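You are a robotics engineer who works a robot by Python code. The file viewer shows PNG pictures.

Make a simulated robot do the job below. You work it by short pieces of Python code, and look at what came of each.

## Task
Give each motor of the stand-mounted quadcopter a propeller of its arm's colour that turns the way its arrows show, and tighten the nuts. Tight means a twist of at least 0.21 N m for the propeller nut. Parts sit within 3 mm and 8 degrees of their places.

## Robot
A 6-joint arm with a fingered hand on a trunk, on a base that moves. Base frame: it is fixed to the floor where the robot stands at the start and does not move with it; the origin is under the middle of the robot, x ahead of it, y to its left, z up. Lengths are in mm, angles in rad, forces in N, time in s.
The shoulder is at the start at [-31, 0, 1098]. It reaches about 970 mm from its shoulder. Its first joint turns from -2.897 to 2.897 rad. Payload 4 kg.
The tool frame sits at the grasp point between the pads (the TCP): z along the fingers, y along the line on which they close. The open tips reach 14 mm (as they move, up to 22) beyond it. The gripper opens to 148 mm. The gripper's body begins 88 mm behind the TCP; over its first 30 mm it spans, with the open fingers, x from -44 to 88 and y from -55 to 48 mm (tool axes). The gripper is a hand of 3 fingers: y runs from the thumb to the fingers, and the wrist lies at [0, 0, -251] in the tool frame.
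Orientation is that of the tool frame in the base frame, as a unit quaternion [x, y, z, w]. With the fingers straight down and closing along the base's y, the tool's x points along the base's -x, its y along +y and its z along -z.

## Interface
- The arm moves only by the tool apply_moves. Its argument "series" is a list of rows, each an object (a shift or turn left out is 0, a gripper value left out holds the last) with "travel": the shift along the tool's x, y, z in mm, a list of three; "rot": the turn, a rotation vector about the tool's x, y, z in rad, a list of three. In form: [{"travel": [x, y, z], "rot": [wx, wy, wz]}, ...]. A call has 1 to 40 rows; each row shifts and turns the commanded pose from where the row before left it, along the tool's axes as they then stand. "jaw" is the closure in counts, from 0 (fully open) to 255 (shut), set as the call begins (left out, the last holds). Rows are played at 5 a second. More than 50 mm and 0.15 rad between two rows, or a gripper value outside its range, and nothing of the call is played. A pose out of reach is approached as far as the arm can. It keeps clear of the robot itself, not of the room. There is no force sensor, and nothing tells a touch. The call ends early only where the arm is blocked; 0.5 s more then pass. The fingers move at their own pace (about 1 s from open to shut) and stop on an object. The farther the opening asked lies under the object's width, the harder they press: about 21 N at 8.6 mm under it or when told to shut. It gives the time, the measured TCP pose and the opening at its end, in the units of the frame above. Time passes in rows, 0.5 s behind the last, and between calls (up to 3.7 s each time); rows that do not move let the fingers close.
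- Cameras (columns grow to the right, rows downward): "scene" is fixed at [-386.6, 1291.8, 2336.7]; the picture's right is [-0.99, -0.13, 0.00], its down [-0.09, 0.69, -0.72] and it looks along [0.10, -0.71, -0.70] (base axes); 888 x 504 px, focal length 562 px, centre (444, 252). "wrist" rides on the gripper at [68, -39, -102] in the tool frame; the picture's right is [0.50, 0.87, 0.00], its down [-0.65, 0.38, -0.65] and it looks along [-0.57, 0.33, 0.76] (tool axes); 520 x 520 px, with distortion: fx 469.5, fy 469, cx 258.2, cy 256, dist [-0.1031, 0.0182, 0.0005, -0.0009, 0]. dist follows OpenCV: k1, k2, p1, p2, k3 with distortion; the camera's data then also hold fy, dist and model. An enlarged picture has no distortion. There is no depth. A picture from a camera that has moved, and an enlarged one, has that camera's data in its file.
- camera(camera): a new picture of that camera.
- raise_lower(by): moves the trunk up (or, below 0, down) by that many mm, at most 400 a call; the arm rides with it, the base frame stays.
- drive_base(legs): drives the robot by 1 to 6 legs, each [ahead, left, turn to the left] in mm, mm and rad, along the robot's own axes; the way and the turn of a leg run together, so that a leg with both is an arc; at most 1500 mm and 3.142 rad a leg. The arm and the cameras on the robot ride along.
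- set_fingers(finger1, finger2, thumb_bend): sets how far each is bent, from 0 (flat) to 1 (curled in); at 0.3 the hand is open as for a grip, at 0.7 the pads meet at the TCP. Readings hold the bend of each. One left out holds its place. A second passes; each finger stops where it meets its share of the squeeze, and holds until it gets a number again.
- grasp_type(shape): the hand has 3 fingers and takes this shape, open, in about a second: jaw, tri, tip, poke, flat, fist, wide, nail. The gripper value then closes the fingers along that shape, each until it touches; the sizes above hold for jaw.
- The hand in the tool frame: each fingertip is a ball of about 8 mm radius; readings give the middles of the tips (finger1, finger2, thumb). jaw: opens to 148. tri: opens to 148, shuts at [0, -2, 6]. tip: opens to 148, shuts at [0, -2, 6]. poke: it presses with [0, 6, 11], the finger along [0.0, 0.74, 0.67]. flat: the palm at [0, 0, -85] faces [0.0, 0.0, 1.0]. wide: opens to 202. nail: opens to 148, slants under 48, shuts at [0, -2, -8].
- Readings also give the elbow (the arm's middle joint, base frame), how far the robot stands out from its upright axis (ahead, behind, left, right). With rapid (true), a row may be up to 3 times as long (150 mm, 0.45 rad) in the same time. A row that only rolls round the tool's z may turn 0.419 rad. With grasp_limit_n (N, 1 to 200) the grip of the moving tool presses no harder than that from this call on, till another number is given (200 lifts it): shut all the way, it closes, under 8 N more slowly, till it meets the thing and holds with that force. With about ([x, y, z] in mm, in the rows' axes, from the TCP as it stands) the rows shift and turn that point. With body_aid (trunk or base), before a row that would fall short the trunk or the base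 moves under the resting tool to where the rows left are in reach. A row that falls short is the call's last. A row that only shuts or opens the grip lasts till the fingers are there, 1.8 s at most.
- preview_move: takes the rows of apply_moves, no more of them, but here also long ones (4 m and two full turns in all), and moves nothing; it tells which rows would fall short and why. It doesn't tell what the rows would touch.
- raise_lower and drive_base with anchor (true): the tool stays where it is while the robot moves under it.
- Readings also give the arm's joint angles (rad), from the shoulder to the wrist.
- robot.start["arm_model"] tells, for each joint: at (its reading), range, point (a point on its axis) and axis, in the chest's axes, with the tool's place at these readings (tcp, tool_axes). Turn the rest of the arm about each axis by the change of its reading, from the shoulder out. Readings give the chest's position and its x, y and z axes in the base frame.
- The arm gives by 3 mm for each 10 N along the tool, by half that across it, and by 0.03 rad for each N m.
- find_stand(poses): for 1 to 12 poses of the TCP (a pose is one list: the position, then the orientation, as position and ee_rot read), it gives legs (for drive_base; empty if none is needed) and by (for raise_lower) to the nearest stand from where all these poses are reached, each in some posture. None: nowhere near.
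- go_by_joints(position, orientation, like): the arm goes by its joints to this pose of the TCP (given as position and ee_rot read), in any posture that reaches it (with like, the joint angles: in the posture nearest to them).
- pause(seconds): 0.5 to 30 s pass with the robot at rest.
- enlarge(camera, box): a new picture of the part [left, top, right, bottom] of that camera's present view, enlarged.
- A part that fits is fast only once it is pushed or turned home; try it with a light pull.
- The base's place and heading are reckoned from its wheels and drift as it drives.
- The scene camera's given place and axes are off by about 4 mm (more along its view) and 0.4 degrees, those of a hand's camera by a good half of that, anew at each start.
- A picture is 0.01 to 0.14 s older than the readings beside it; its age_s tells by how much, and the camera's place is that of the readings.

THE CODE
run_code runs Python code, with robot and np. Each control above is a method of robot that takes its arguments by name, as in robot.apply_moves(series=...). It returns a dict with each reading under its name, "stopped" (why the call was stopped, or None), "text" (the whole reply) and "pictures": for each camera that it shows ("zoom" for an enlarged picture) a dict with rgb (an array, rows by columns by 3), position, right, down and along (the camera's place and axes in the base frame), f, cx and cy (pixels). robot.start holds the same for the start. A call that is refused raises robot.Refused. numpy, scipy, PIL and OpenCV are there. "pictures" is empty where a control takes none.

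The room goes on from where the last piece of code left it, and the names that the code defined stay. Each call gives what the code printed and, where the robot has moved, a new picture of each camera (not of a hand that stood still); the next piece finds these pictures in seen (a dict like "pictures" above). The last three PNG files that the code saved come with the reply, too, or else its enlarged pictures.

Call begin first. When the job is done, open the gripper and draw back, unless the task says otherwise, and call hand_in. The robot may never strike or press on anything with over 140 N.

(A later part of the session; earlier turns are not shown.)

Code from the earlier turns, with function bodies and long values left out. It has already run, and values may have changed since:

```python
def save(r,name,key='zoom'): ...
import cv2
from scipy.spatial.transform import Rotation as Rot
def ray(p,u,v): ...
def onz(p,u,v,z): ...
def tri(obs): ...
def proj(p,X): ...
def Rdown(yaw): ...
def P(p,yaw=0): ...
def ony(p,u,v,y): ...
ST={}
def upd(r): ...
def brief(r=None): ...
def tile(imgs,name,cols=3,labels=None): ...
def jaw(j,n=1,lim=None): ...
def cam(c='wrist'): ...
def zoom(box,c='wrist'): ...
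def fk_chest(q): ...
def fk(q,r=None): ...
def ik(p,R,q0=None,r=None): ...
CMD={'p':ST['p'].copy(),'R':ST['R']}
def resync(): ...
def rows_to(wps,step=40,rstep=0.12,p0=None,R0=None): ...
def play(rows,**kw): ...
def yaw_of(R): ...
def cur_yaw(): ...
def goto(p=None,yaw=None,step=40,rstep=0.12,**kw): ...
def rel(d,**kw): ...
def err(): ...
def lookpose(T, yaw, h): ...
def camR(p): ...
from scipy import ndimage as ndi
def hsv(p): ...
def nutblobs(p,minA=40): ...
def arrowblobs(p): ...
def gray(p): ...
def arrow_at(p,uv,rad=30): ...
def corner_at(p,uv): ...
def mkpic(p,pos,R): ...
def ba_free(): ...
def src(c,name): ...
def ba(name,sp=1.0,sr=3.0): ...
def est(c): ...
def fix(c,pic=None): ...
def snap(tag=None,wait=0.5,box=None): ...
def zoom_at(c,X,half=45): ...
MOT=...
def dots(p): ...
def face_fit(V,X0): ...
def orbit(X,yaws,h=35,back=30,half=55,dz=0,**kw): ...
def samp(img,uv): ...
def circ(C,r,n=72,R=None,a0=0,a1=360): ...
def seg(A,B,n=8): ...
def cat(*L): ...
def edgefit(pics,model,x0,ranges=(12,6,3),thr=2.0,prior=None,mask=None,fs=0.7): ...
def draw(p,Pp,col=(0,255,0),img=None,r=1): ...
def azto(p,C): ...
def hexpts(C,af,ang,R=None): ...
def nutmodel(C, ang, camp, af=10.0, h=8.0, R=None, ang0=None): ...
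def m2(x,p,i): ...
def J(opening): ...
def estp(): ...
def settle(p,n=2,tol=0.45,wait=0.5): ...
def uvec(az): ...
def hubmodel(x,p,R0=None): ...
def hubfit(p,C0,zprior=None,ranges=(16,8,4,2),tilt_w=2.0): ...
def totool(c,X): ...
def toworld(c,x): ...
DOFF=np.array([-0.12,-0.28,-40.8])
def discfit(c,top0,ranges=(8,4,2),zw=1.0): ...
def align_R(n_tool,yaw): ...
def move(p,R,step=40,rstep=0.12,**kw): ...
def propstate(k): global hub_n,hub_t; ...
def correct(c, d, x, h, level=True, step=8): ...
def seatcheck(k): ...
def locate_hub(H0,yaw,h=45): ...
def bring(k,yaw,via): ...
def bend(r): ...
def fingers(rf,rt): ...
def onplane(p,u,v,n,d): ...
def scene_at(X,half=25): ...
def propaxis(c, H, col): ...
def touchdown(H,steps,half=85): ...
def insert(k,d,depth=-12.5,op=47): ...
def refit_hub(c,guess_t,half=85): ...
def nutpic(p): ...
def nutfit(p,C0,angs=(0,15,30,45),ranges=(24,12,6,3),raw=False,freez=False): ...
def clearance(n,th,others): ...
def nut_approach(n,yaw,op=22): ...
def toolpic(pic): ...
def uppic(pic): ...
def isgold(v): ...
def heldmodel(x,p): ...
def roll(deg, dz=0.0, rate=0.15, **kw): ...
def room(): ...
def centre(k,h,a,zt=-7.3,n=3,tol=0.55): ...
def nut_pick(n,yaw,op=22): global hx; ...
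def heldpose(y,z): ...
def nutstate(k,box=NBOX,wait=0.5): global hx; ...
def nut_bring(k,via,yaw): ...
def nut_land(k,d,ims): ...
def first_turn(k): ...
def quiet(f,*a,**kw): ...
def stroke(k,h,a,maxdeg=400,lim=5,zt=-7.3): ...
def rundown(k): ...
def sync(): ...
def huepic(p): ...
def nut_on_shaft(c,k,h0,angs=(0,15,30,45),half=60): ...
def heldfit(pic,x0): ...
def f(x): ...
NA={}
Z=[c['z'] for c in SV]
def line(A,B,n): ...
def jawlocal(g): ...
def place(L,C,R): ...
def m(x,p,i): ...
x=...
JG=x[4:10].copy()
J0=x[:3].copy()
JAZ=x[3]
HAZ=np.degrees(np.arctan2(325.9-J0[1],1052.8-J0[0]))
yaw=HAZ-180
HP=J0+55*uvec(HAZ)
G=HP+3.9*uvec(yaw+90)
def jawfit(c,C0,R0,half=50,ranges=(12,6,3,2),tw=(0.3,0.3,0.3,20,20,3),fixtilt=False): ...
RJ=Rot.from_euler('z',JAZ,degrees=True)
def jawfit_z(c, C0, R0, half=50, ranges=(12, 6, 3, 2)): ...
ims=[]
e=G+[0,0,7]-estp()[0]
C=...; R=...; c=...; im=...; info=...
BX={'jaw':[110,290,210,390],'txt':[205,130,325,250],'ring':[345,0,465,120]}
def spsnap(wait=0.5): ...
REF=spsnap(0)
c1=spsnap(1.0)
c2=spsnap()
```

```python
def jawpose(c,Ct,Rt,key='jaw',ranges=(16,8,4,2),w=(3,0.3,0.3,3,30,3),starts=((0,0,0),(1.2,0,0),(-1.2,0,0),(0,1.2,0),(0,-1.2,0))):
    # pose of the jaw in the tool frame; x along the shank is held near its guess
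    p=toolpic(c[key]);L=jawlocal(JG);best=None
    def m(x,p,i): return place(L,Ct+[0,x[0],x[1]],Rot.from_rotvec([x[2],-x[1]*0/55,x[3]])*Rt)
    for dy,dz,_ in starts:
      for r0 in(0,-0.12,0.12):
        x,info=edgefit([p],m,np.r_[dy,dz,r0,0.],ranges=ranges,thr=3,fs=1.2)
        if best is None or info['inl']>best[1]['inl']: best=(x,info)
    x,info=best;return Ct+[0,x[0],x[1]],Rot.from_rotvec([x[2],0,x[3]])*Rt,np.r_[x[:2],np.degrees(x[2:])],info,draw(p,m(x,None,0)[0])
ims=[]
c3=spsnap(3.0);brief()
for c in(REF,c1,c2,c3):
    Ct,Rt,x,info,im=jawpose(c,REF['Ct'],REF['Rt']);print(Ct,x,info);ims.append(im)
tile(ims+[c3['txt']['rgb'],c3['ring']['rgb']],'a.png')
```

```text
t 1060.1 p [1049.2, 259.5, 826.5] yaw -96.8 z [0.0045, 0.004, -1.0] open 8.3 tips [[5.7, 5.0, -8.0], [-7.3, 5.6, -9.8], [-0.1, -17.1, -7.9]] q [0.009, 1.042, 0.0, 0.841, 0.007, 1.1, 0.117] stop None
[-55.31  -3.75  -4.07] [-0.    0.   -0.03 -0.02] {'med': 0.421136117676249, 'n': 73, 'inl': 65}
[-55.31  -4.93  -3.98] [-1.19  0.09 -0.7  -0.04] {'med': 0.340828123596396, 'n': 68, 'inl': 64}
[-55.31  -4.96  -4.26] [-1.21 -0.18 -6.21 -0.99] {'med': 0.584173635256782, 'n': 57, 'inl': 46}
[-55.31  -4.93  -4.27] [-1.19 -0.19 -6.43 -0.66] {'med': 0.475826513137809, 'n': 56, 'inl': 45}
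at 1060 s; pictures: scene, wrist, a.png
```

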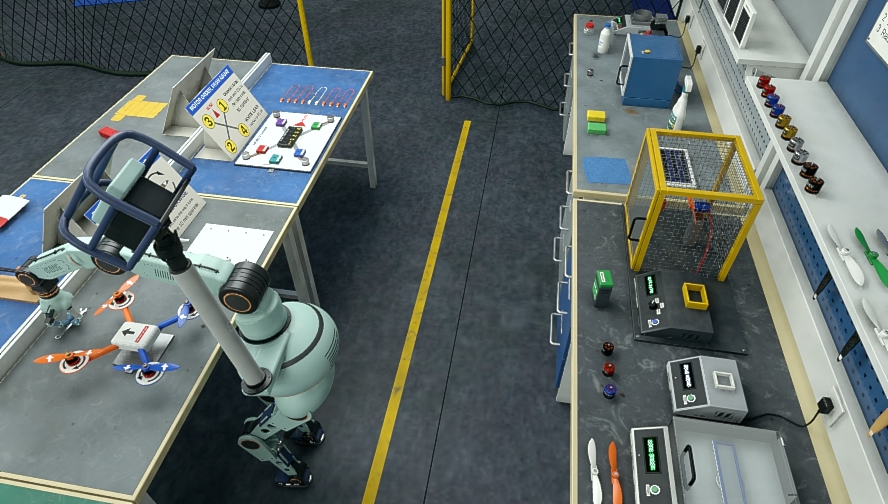

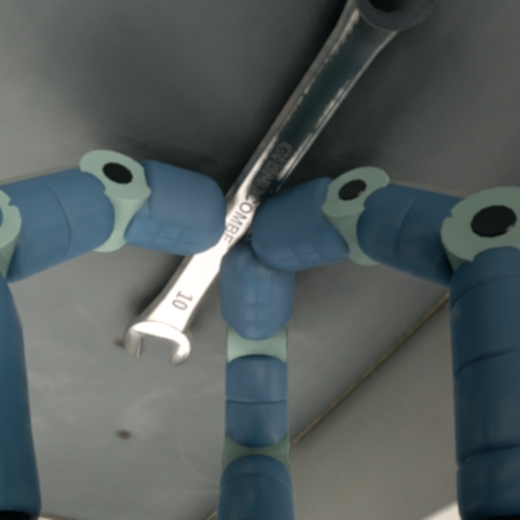

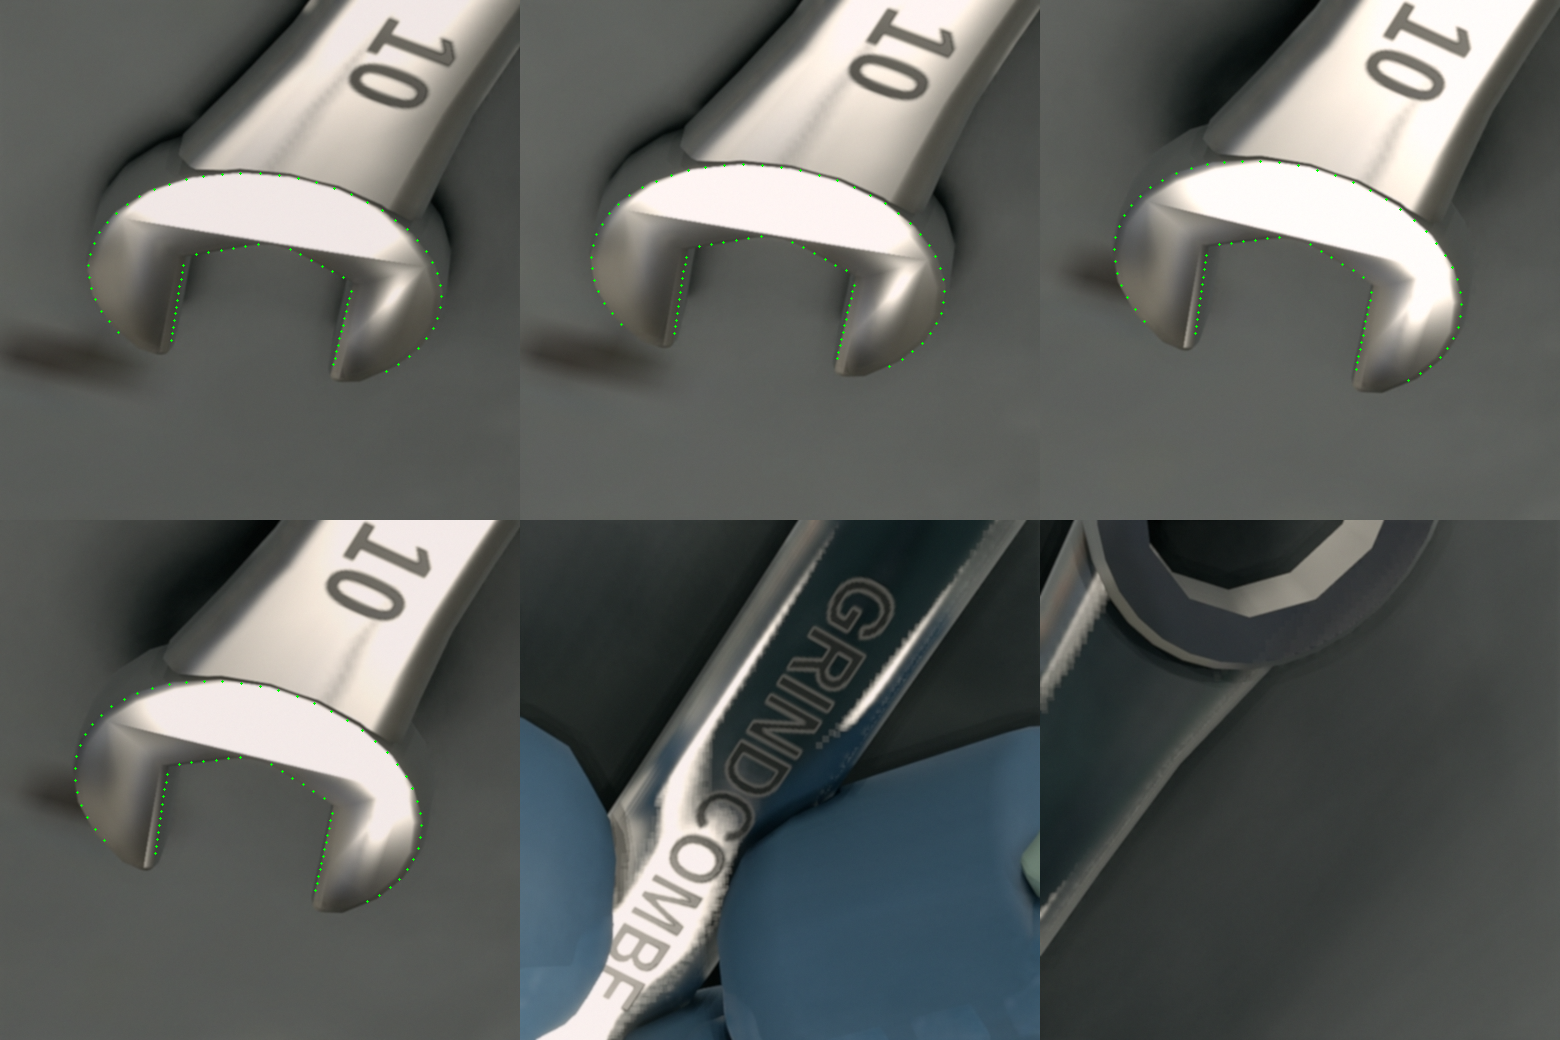

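```python
rel([0,0,-4],step=2);ims=[];GC={}
for F in[6,10,14]:
    jaw(255,5,lim=F);c=spsnap(1.0);Ct,Rt,x,info,im=jawpose(c,REF['Ct'],REF['Rt']);GC[F]=c
    print(F,c['est'][0][2].round(1),ST['r']['opening'],ST['r']['fingertips'],Ct,x,info['inl']);ims+=[im,c['txt']['rgb']]
    if abs(x[2])>14: break
tile(ims[0::2]+ims[1::2],'a.png')
```

```text
6 822.5 8.3 [[5.7, 5.0, -8.0], [-7.3, 5.6, -9.8], [-0.1, -17.1, -7.9]] [-55.31  -5.11  -4.25] [-1.37 -0.17 -5.91  3.88] 43
10 822.5 8.3 [[5.7, 5.0, -8.0], [-7.3, 5.6, -9.8], [-0.1, -17.1, -7.9]] [-55.31  -4.95  -4.27] [-1.2  -0.2  -6.56 -0.75] 42
14 822.5 8.3 [[5.7, 5.0, -8.0], [-7.3, 5.6, -9.8], [-0.1, -17.1, -7.9]] [-55.31  -5.11  -4.25] [-1.36 -0.17 -5.9   3.77] 43
at 1067 s; pictures: scene, wrist, a.png
```

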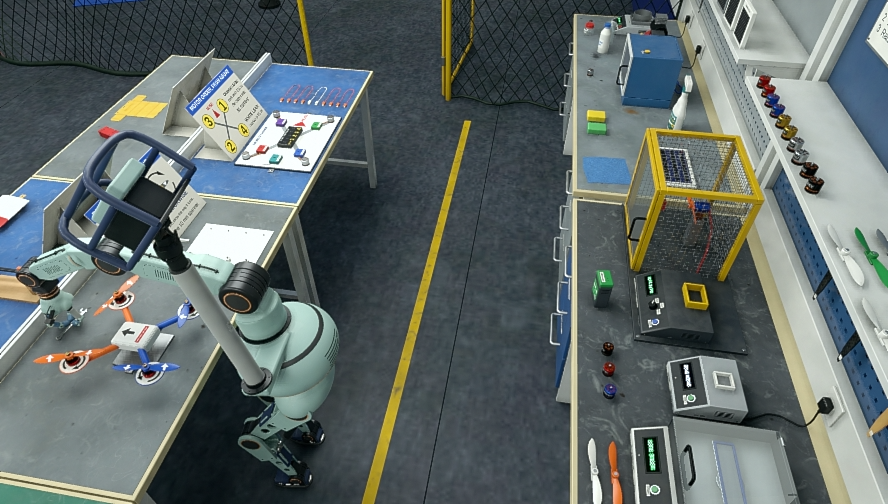

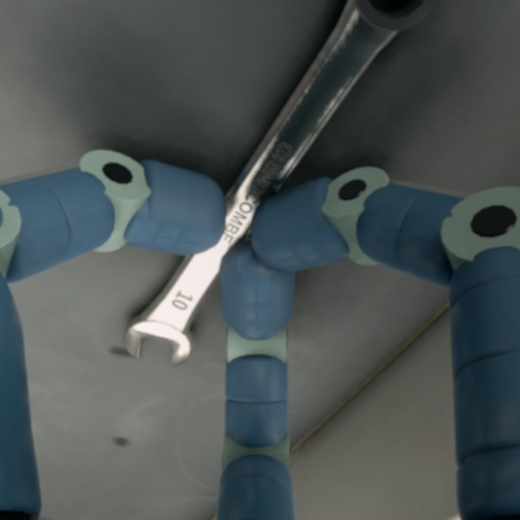

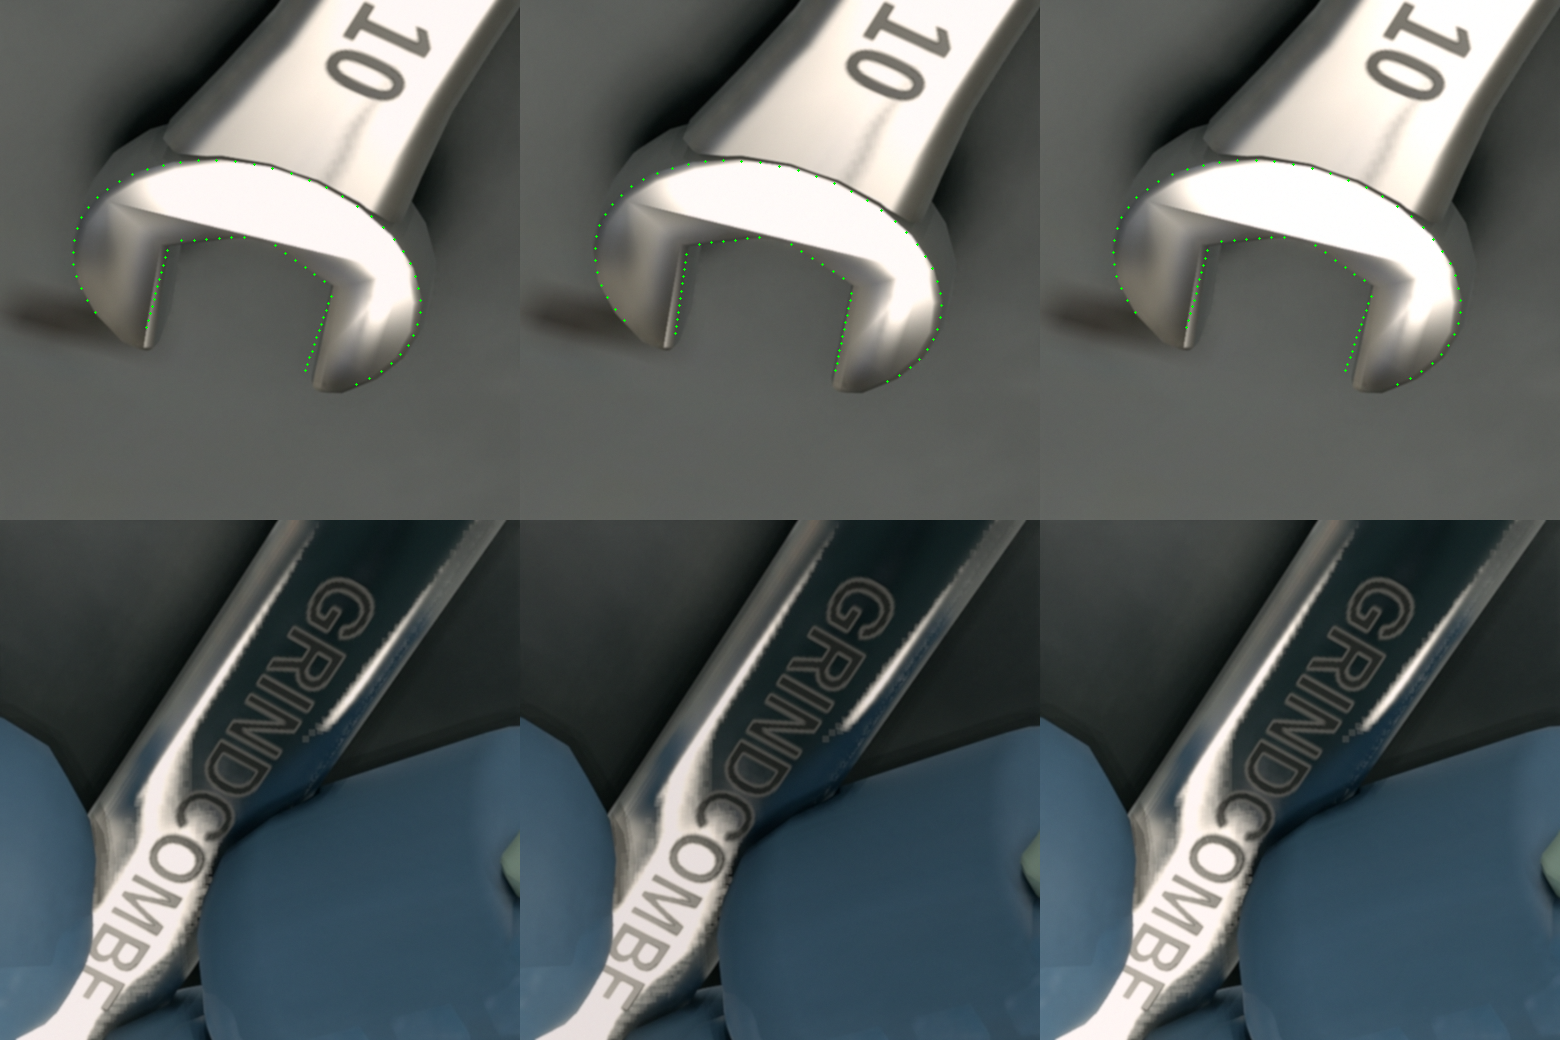

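```python
rel([0,0,-3.8],step=1.5);jaw(J(22),3);c=spsnap();brief();ims=[c['jaw']['rgb'],c['txt']['rgb']]
jaw(255,8,lim=14);c=spsnap(1.0);brief();ims+=[c['jaw']['rgb'],c['txt']['rgb']]
rel([0,0,5],step=2.5);c=spsnap(2.0);brief();Ct,Rt,x,info,im=jawpose(c,REF['Ct'],REF['Rt']);print(Ct,x,info);ims+=[im,c['txt']['rgb']]
tile(ims[0::2]+ims[1::2],'a.png')
```

```text
t 1069.7 p [1048.9, 260.6, 819.7] yaw -96.8 z [0.0045, 0.004, -1.0] open 22.2 tips [[16.8, 10.4, -8.4], [-15.3, 9.7, -7.9], [-0.1, -18.9, -7.6]] q [0.009, 1.056, 0.0, 0.834, 0.007, 1.093, 0.117] stop None
t 1072.5 p [1048.6, 258.6, 820.7] yaw -96.8 z [0.0045, 0.004, -1.0] open 6.2 tips [[6.8, 4.0, -7.9], [-6.6, 3.9, -7.9], [0.2, -15.1, -8.0]] q [0.009, 1.056, 0.0, 0.834, 0.007, 1.093, 0.117] stop None
t 1075.3 p [1047.9, 259.0, 824.0] yaw -96.8 z [0.0045, 0.004, -1.0] open 5.5 tips [[6.7, 2.9, -7.6], [-7.5, 2.7, -8.4], [0.2, -15.1, -8.0]] q [0.009, 1.047, 0.0, 0.84, 0.007, 1.096, 0.117] stop None
[-55.31  -5.77  -4.45] [-2.02 -0.38 -0.38  0.85] {'med': 0.4613505083548385, 'n': 74, 'inl': 64}
at 1075 s; pictures: scene, wrist, a.png
```

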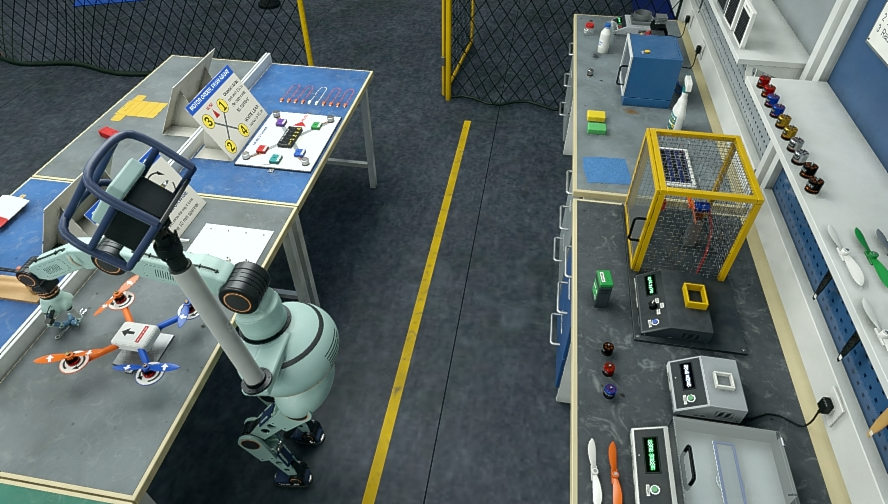

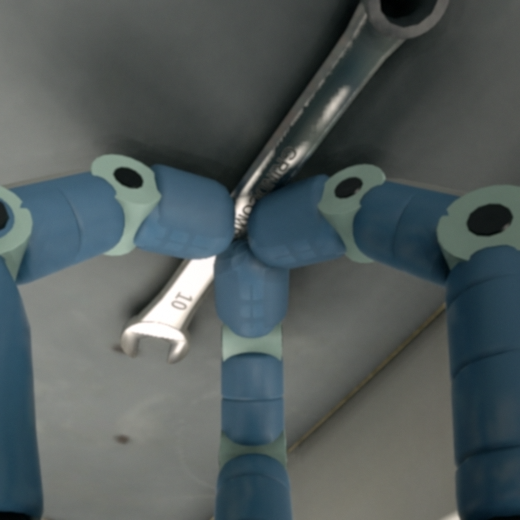

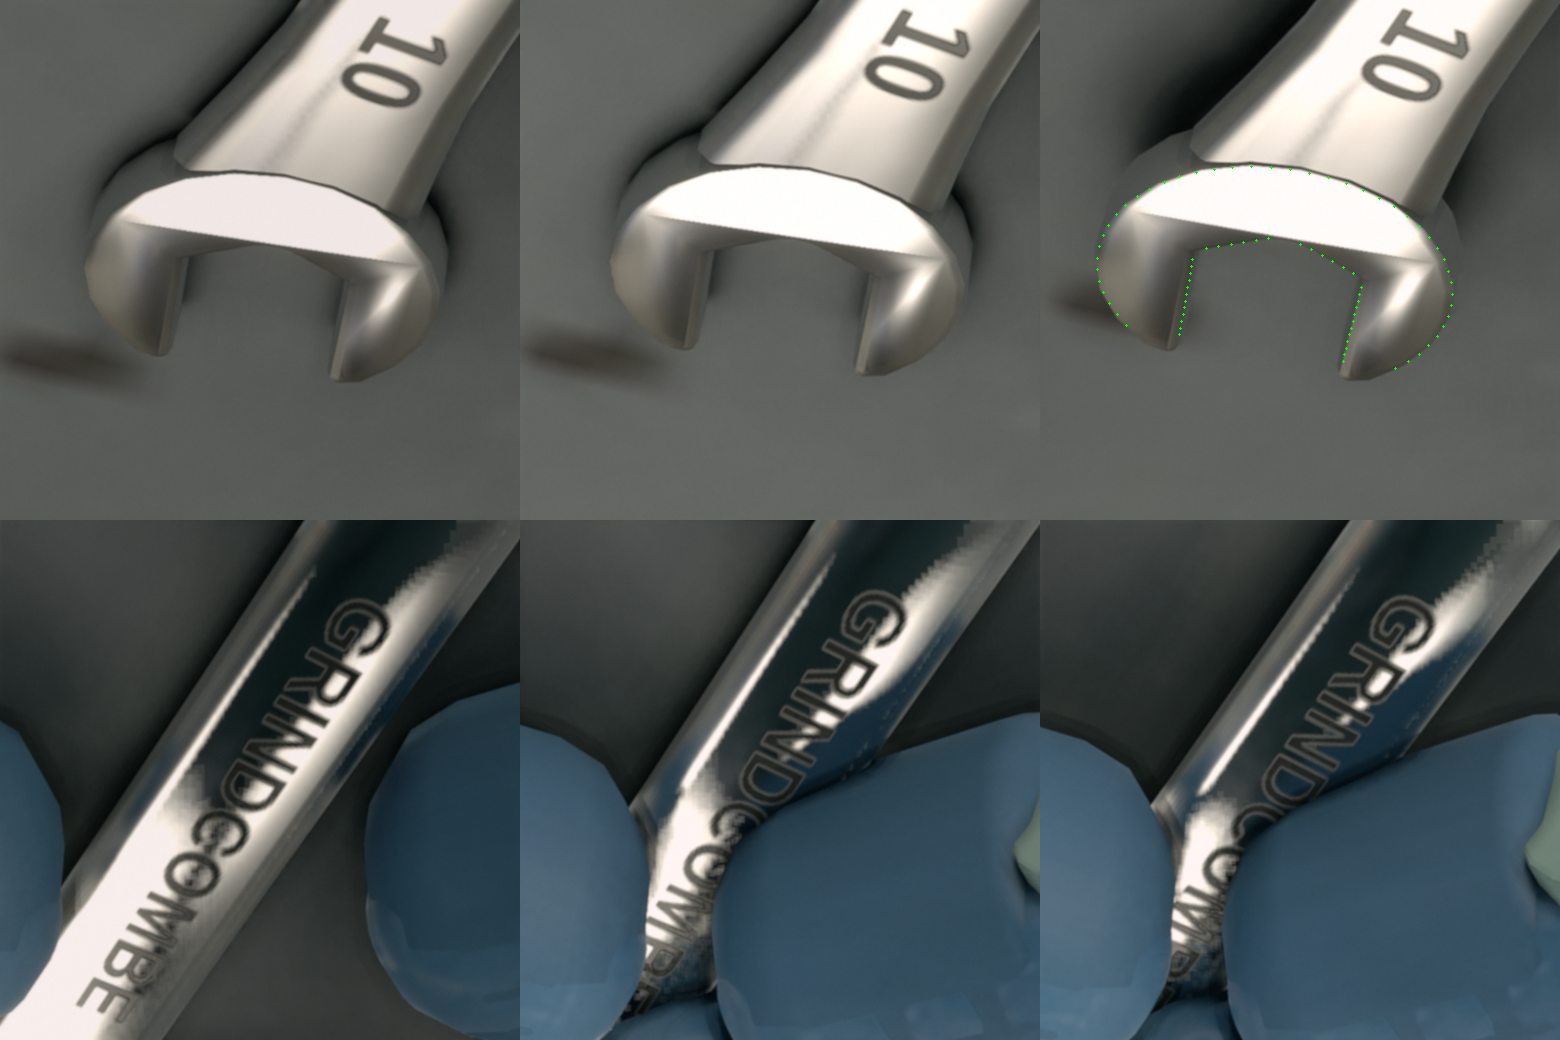

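```python
SPt,SPR=Ct.copy(),Rot.from_rotvec([0,0,0])*REF['Rt']
CORN={k:float(np.mean(NA[k])) for k in NA};CORN['Bn']=53.0;print(CORN)
rel([0,0,40],step=8);sync();goto([1040,259,1000],step=20)
def slot_az(R):
    v=(R*SPR).apply([1,0,0]);return np.degrees(np.arctan2(v[1],v[0]))
SLOT=(slot_az(Rdown(0.))+180)%360-180;print('slot offset',SLOT)
def sp_pose(k,az,back,up,t=None):
    R=Rdown(np.radians(az-SLOT));t=MOT[k] if t is None else t
    return t-back*uvec(az)+[0,0,0.8+up]-R.apply(SPt),R
k='On';az=CORN[k]
p,R=sp_pose(k,az,17,50);goto(p,az-SLOT,step=20,rstep=0.08);upd(robot.pause(seconds=0.5));sync()
p,R=sp_pose(k,az,17,15);move(p,R,step=8)
def spstate(k,az,wait=0.5,show=True):
    c=snap(wait=wait);c['jaw']=fix(c,zoom([100,285,220,405]))
    t,i2=discfit(c,MOT[k],zw=2)
    Ct,Rt,x,info,im=jawpose(c,SPt,SPR,ranges=(8,4,2),starts=((0,0,0),(.8,0,0),(-.8,0,0)))
    Cw=toworld(c,Ct);d=Cw-t;u=uvec(az);v=uvec(az+90)
    print('jaw in hand',x,info['inl'],'| disc',i2['inl'],t-MOT[k],'| along %.2f side %.2f up %.2f'%(d@u,d@v,d[2]-0.8),'slot az %.1f'%slot_az(c['est'][1]),'open',ST['r']['opening'])
    im=draw(c['jaw'],nutmodel(t+[0,0,2.3],CORN[k],c['jaw']['position'])[0],(255,0,255),im)
    return c,t,d,im
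c,t,d,im=spstate(k,az);tile([draw(c['w'],circ(t+DOFF,40.33,90)[0],r=0),im],'a.png')
```

```text
{'On': 44.13894369169248, 'Of': 6.589832713793752, 'Bf': 25.380120087689853, 'Bn': 53.0}
slot offset 15.192697594326063
jaw in hand [-1.19  0.28 -0.54  3.02] 57 | disc 44 [ 2.38  2.64 -2.49] | along -20.84 side -1.90 up 18.24 slot az 44.4 open 2.0
at 1087 s; pictures: scene, wrist, a.png
```

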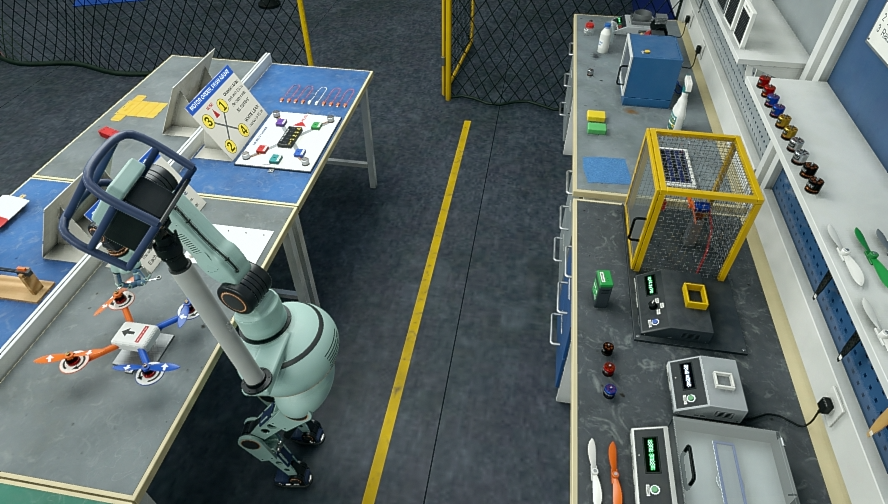

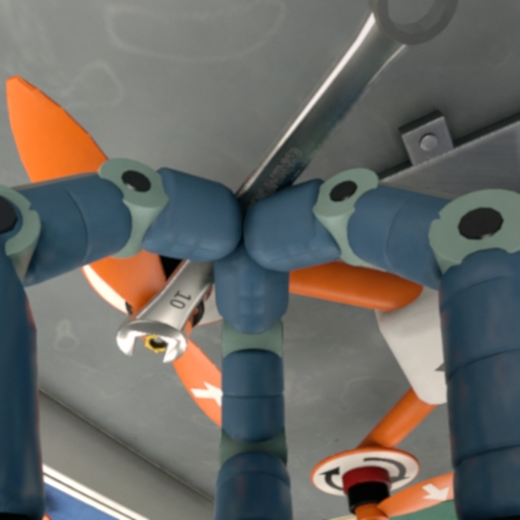

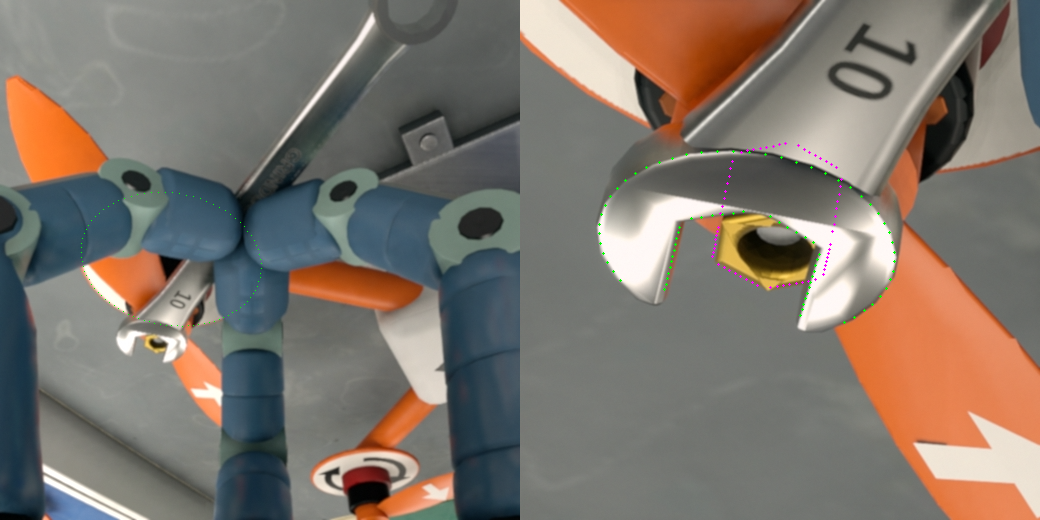

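```python
brief();print(ST['r']['bend'])
z=zoom([160,130,330,300]);s1=scene_at(estp()[0]+[10,10,0],16)
c=spsnap(1.5);brief();Ct,Rt,x,info,im=jawpose(c,REF['Ct'],REF['Rt']);print(Ct,x,info)
tile([z['rgb'],im,c['ring']['rgb']],'a.png');tile([s1['rgb']],'b.png')
```

```text
t 1086.7 p [802.0, 170.4, 958.1] yaw 29.2 z [-0.0034, 0.0053, -1.0] open 2.0 tips [[5.2, 2.8, -8.4], [-6.1, 2.3, -8.0], [-0.1, -12.3, -7.4]] q [0.218, 0.253, 0.0, 1.958, 0.052, 0.782, -2.323] stop None
[0.75, 0.75, 0.61]
t 1088.2 p [802.0, 170.4, 958.2] yaw 29.2 z [-0.0034, 0.0053, -1.0] open 2.0 tips [[5.2, 2.8, -8.4], [-6.1, 2.3, -8.0], [-0.1, -12.3, -7.4]] q [0.218, 0.253, 0.0, 1.958, 0.052, 0.784, -2.323] stop None
[-55.31  -4.35  -4.53] [ -0.61  -0.45 -18.5   -8.67] {'med': 0.4452489349873119, 'n': 27, 'inl': 22}
at 1088 s; pictures: scene, wrist, a.png, b.png
```

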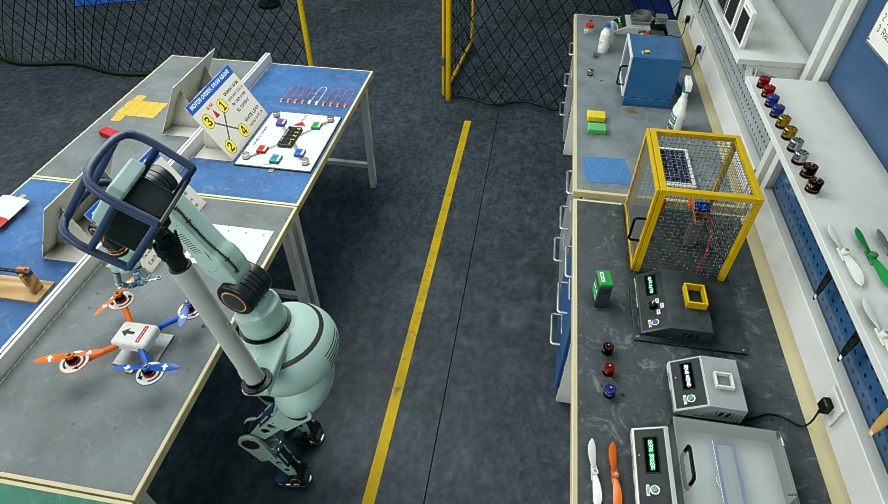

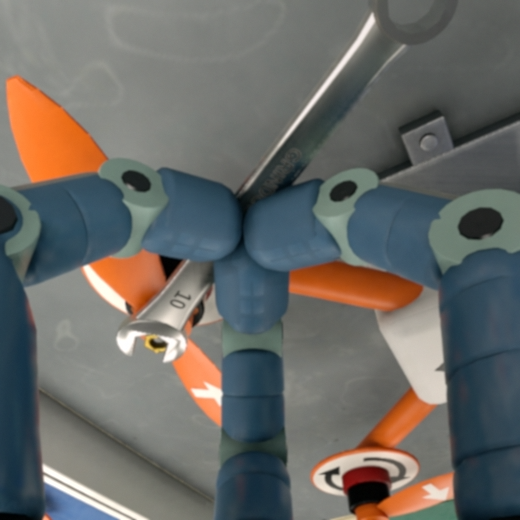

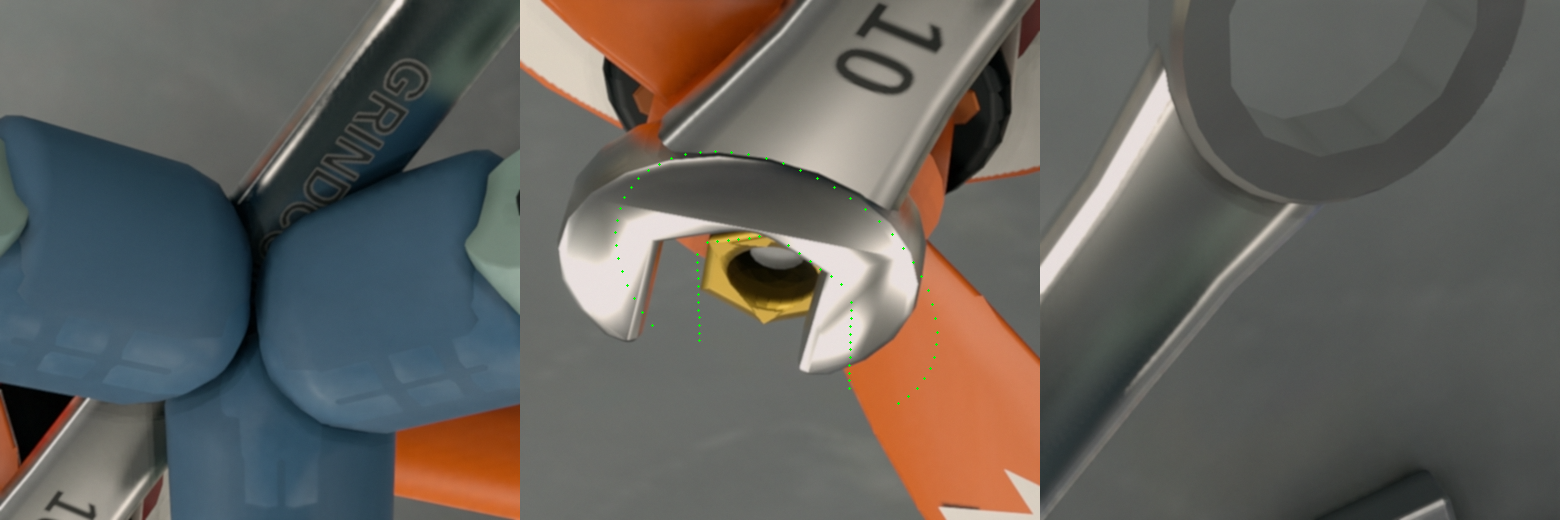

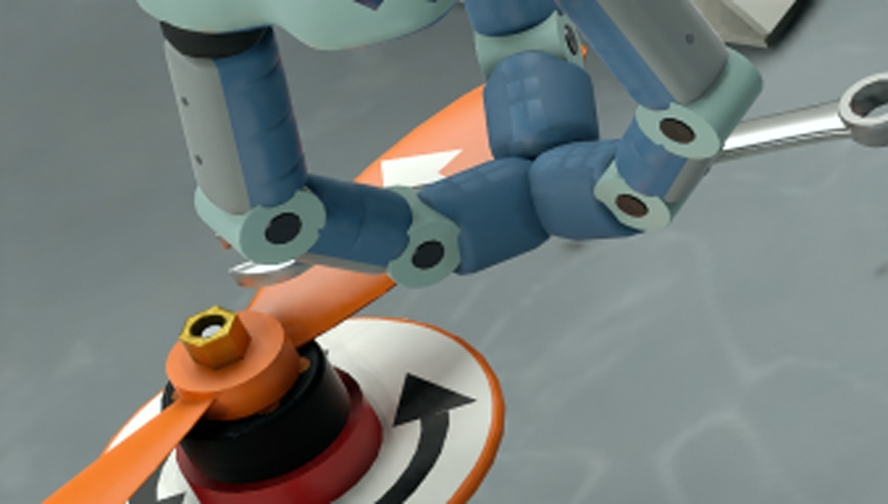

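```python
def ontool(pic,u,v,z):
    o,dd=ray(toolpic(pic),u,v);return o+dd*(z-o[2])/dd[2]
r0=ontool(REF['ring'],267,140,-7);r1=ontool(c['ring'],280,157,-7);print(r0,r1)
Ct,Rt,x,info,im=jawpose(c,SPt+[0,-1.2,0.3],SPR);print(Ct,x,info)
dyaw=((r1[1]-r0[1])-(Ct[1]-REF['Ct'][1]))/(r0[0]-Ct[0]);print('turn in hand',np.degrees(dyaw),'slip',r1[0]-r0[0])
SPt=Ct.copy();SPR=Rot.from_rotvec([0,0,dyaw])*REF['Rt'];SLOT=(slot_az(Rdown(0.))+180)%360-180;print(SLOT)
def nuttop(pic,C0,ang,ranges=(14,7,3,2),search=1.5):
    best=None;p=pic
    def mm(x,p,i):
        C=np.r_[x[:2],C0[2]];T=hexpts(C,9.9,x[2]);return cat(*[seg(T[j],T[(j+1)%6],8) for j in range(6)],circ(C,3.27,30))
    rgb=np.array(p['rgb']).astype(float);gold=isgold(rgb).astype(float)
    for q in(huepic(p),p):
      for dx,dy in[(0,0),(1,0),(-1,0),(0,1),(0,-1),(.7,.7),(-.7,-.7),(.7,-.7),(-.7,.7)]:
        x,info=edgefit([q],mm,np.r_[C0[0]+dx*search,C0[1]+dy*search,ang],ranges=ranges,thr=2,fs=1.0)
        Pp,Tt=mm(x,p,0);uv=proj(p,Pp);tt=proj(p,Pp+.05*Tt)-uv;tt/=np.linalg.norm(tt,axis=1)[:,None];nn=np.c_[tt[:,1],-tt[:,0]]
        img=np.sqrt(rgb);sc_=np.sqrt(np.linalg.norm(samp(img,uv+2*nn)-samp(img,uv-2*nn),axis=1)).mean()
        ring=proj(p,circ(np.r_[x[:2],C0[2]],4.2,24)[0]);sc_+=ndi.map_coordinates(gold,[ring[:,1],ring[:,0]],order=1).mean()
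        if best is None or sc_>best[2]: best=(x,info,sc_,Pp)
    x,info,sc_,Pp=best;return np.r_[x[:2],C0[2]],x[2],sc_,Pp
def spstate(k,az,wait=0.5):
    c=snap(wait=wait);mid=0.5*(MOT[k]+toworld(c,SPt));c['jaw']=zoom_at(c,mid,55)
    N,ang,sc_,Pp=nuttop(c['jaw'],MOT[k]+[0,0,2.3],CORN[k]);t=N-[0,0,2.3]
    Ct,Rt,x,info,im=jawpose(c,SPt,SPR,ranges=(8,4,2),starts=((0,0,0),(.8,0,0),(-.8,0,0)))
    d=toworld(c,Ct)-t;u=uvec(az);v=uvec(az+90)
    print('jaw in hand',x,info['inl'],'| nut %.2f'%sc_,(t-MOT[k])[:2],'corner %.1f'%ang,'| along %.2f side %.2f up %.2f'%(d@u,d@v,d[2]-0.8),'slot az %.1f'%slot_az(c['est'][1]),'open',ST['r']['opening'])
    c['nutang']=ang;c['inhand']=x
    return c,t,d,draw(c['jaw'],Pp,(255,0,255),im)
sync();p,R=sp_pose(k,az,18,5);move(p,R,step=4);c,t,d,im=spstate(k,az);ims=[im]
rel(-18*uvec(az)+[0,0,0.8]-d,step=2);c,t,d,im=spstate(k,az);ims.append(im)
tile(ims,'a.png');tile([scene_at(MOT[k]-10*uvec(az),12)['rgb']],'b.png')
```

```text
[61.33 -1.04 -7.  ] [61.07 -0.   -7.  ]
[-55.31  -6.94  -4.17] [ 0.03 -0.02 -0.58  2.82] {'med': 0.3572975503780389, 'n': 74, 'inl': 64}
turn in hand 2.076924929789764 slip -0.25324462620324084
13.115772664536308
jaw in hand [-0.02  0.08  0.25  0.37] 62 | nut 3.13 [-0.8  -0.16] corner 47.9 | along -17.79 side -0.05 up 4.66 slot az 43.8 open 2.0
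jaw in hand [ 0.   -0.05 -0.61  0.73] 63 | nut 3.18 [-0.79 -0.27] corner 44.3 | along -18.10 side -0.90 up -0.43 slot az 43.7 open 2.0
at 1091 s; pictures: scene, wrist, a.png, b.png
```

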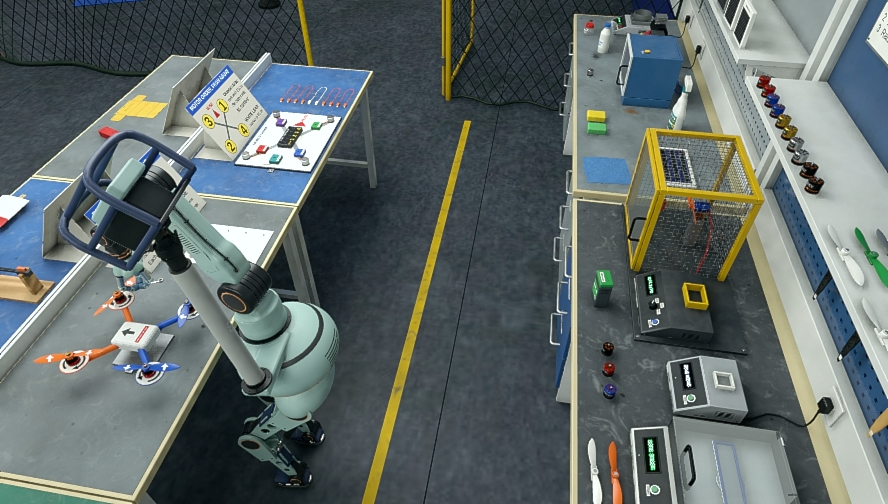

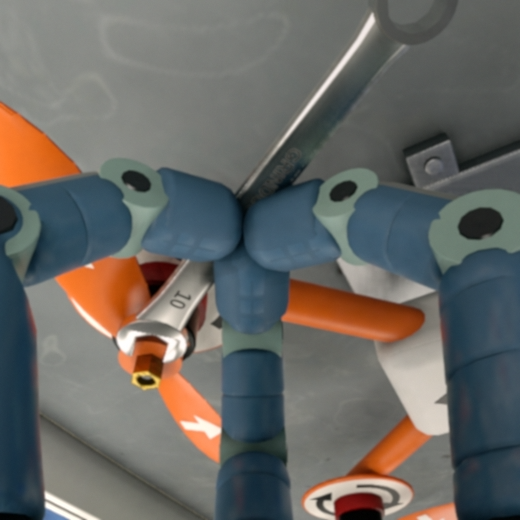

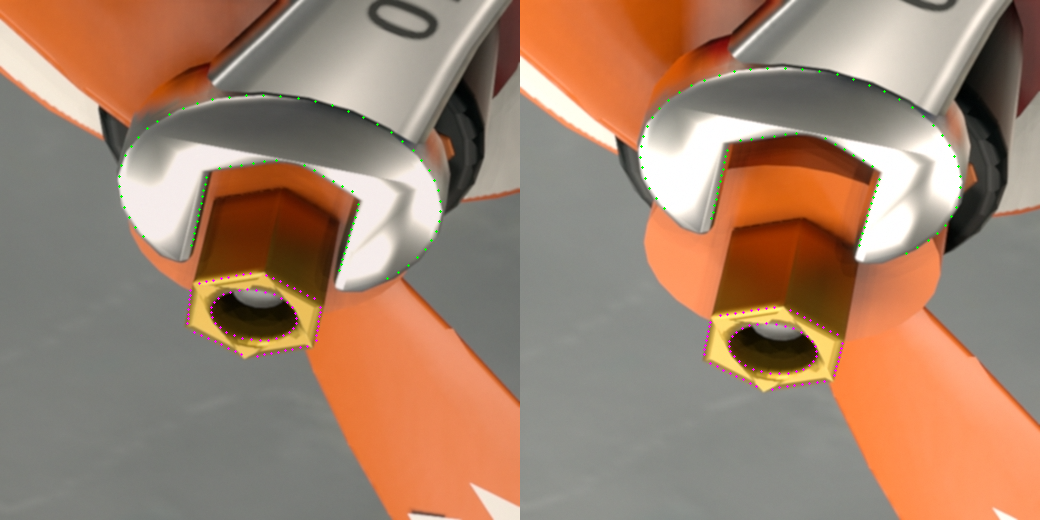

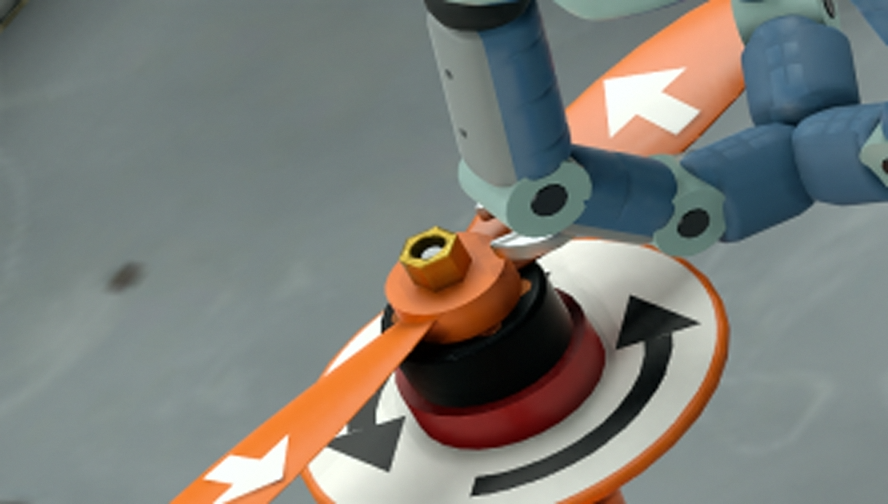

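```python
def scene_check(c,t,half=12):
    s=scene_at(t-10*uvec(az),half);im=np.array(s['rgb']).astype(np.uint8).copy()
    g=isgold(np.array(s['rgb']).astype(float))&(np.array(s['rgb'])[...,1]>120);ys,xs=np.nonzero(g)
    off=np.array([(xs.min()+xs.max())/2,0])
    n_uv=proj(s,t+[0,0,2.3]);top=(ys<ys.min()+42);off=np.array([(xs[top].min()+xs[top].max())/2,ys.min()+19])-n_uv
    L=place(jawlocal(JG),toworld(c,SPt),c['est'][1]*SPR)[0]
    for u,v in np.vstack([proj(s,L),proj(s,hexpts(t+[0,0,2.3],10,CORN[k]))])+off: cv2.circle(im,(int(round(u)),int(round(v))),1,(0,255,0),-1)
    return im
im=scene_check(c,t);tile([cv2.resize(im[150:350,330:630],None,fx=3,fy=3,interpolation=cv2.INTER_CUBIC)],'b.png')
ims=[]
for back in[14,11]:
    rel(-back*uvec(az)+[0,0,0.8]-d,step=2);c,t,d,im=spstate(k,az);ims.append(im)
tile(ims,'a.png')
```

```text
jaw in hand [ 0.02  0.01 -0.62  0.9 ] 64 | nut 3.08 [-0.65 -0.29] corner 44.1 | along -14.59 side 0.48 up -0.44 slot az 43.7 open 2.0
jaw in hand [ 0.23  0.07  0.22 -0.19] 61 | nut 3.14 [-0.19 -0.04] corner 45.0 | along -10.60 side 0.03 up 0.34 slot az 43.7 open 1.9
at 1094 s; pictures: scene, wrist, b.png, a.png
```

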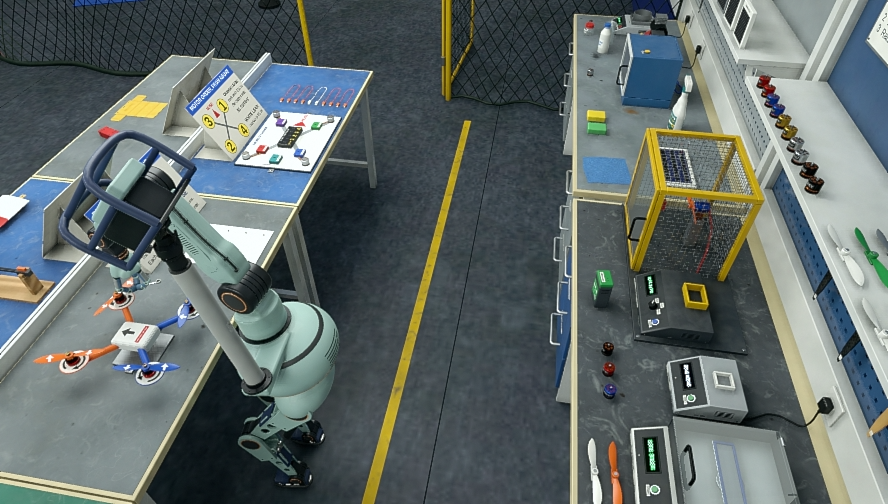

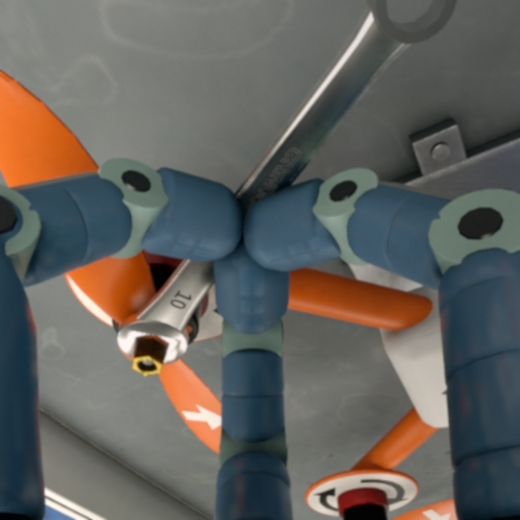

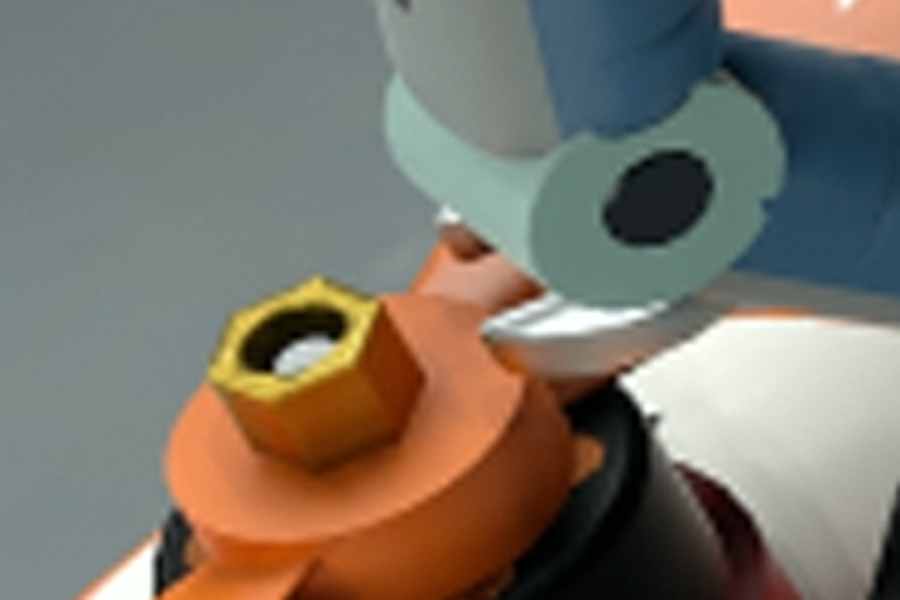

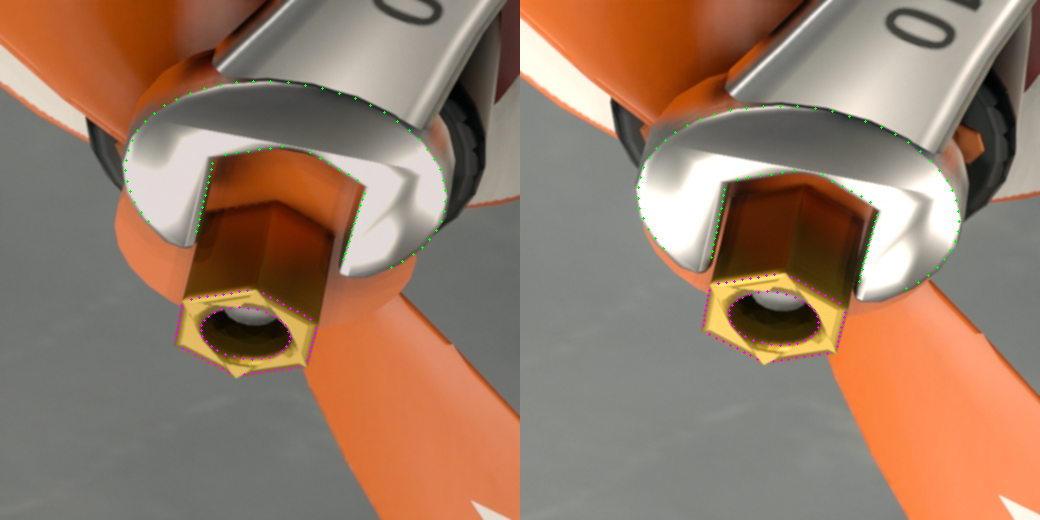

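```python
ims=[]
for back in[7,3.5,0.8]:
    e=-back*uvec(az)+[0,0,0.8]-d;e[2]*=0.5;rel(e,step=1.5);c,t,d,im=spstate(k,az);ims.append(im)
    if abs(c['inhand'][0])>1.2 or abs(c['inhand'][1])>1.2: break
tile(ims,'a.png');tile([scene_at(MOT[k]-10*uvec(az),10)['rgb']],'b.png')
```

```text
jaw in hand [ 0.72 -0.02 -0.39 -2.03] 55 | nut 3.13 [-0.44  0.21] corner 44.9 | along -7.14 side -0.02 up -0.38 slot az 43.8 open 1.9
jaw in hand [ 0.2  -0.05 -0.59  0.64] 56 | nut 3.21 [-0.8   0.22] corner 45.4 | along -3.35 side -0.00 up -0.52 slot az 43.8 open 1.9
jaw in hand [ 0.04  0.01 -0.62  0.85] 52 | nut 3.30 [-1.17 -0.3 ] corner 44.0 | along -0.85 side 0.11 up -0.50 slot az 43.8 open 1.9
at 1098 s; pictures: scene, wrist, a.png, b.png
```

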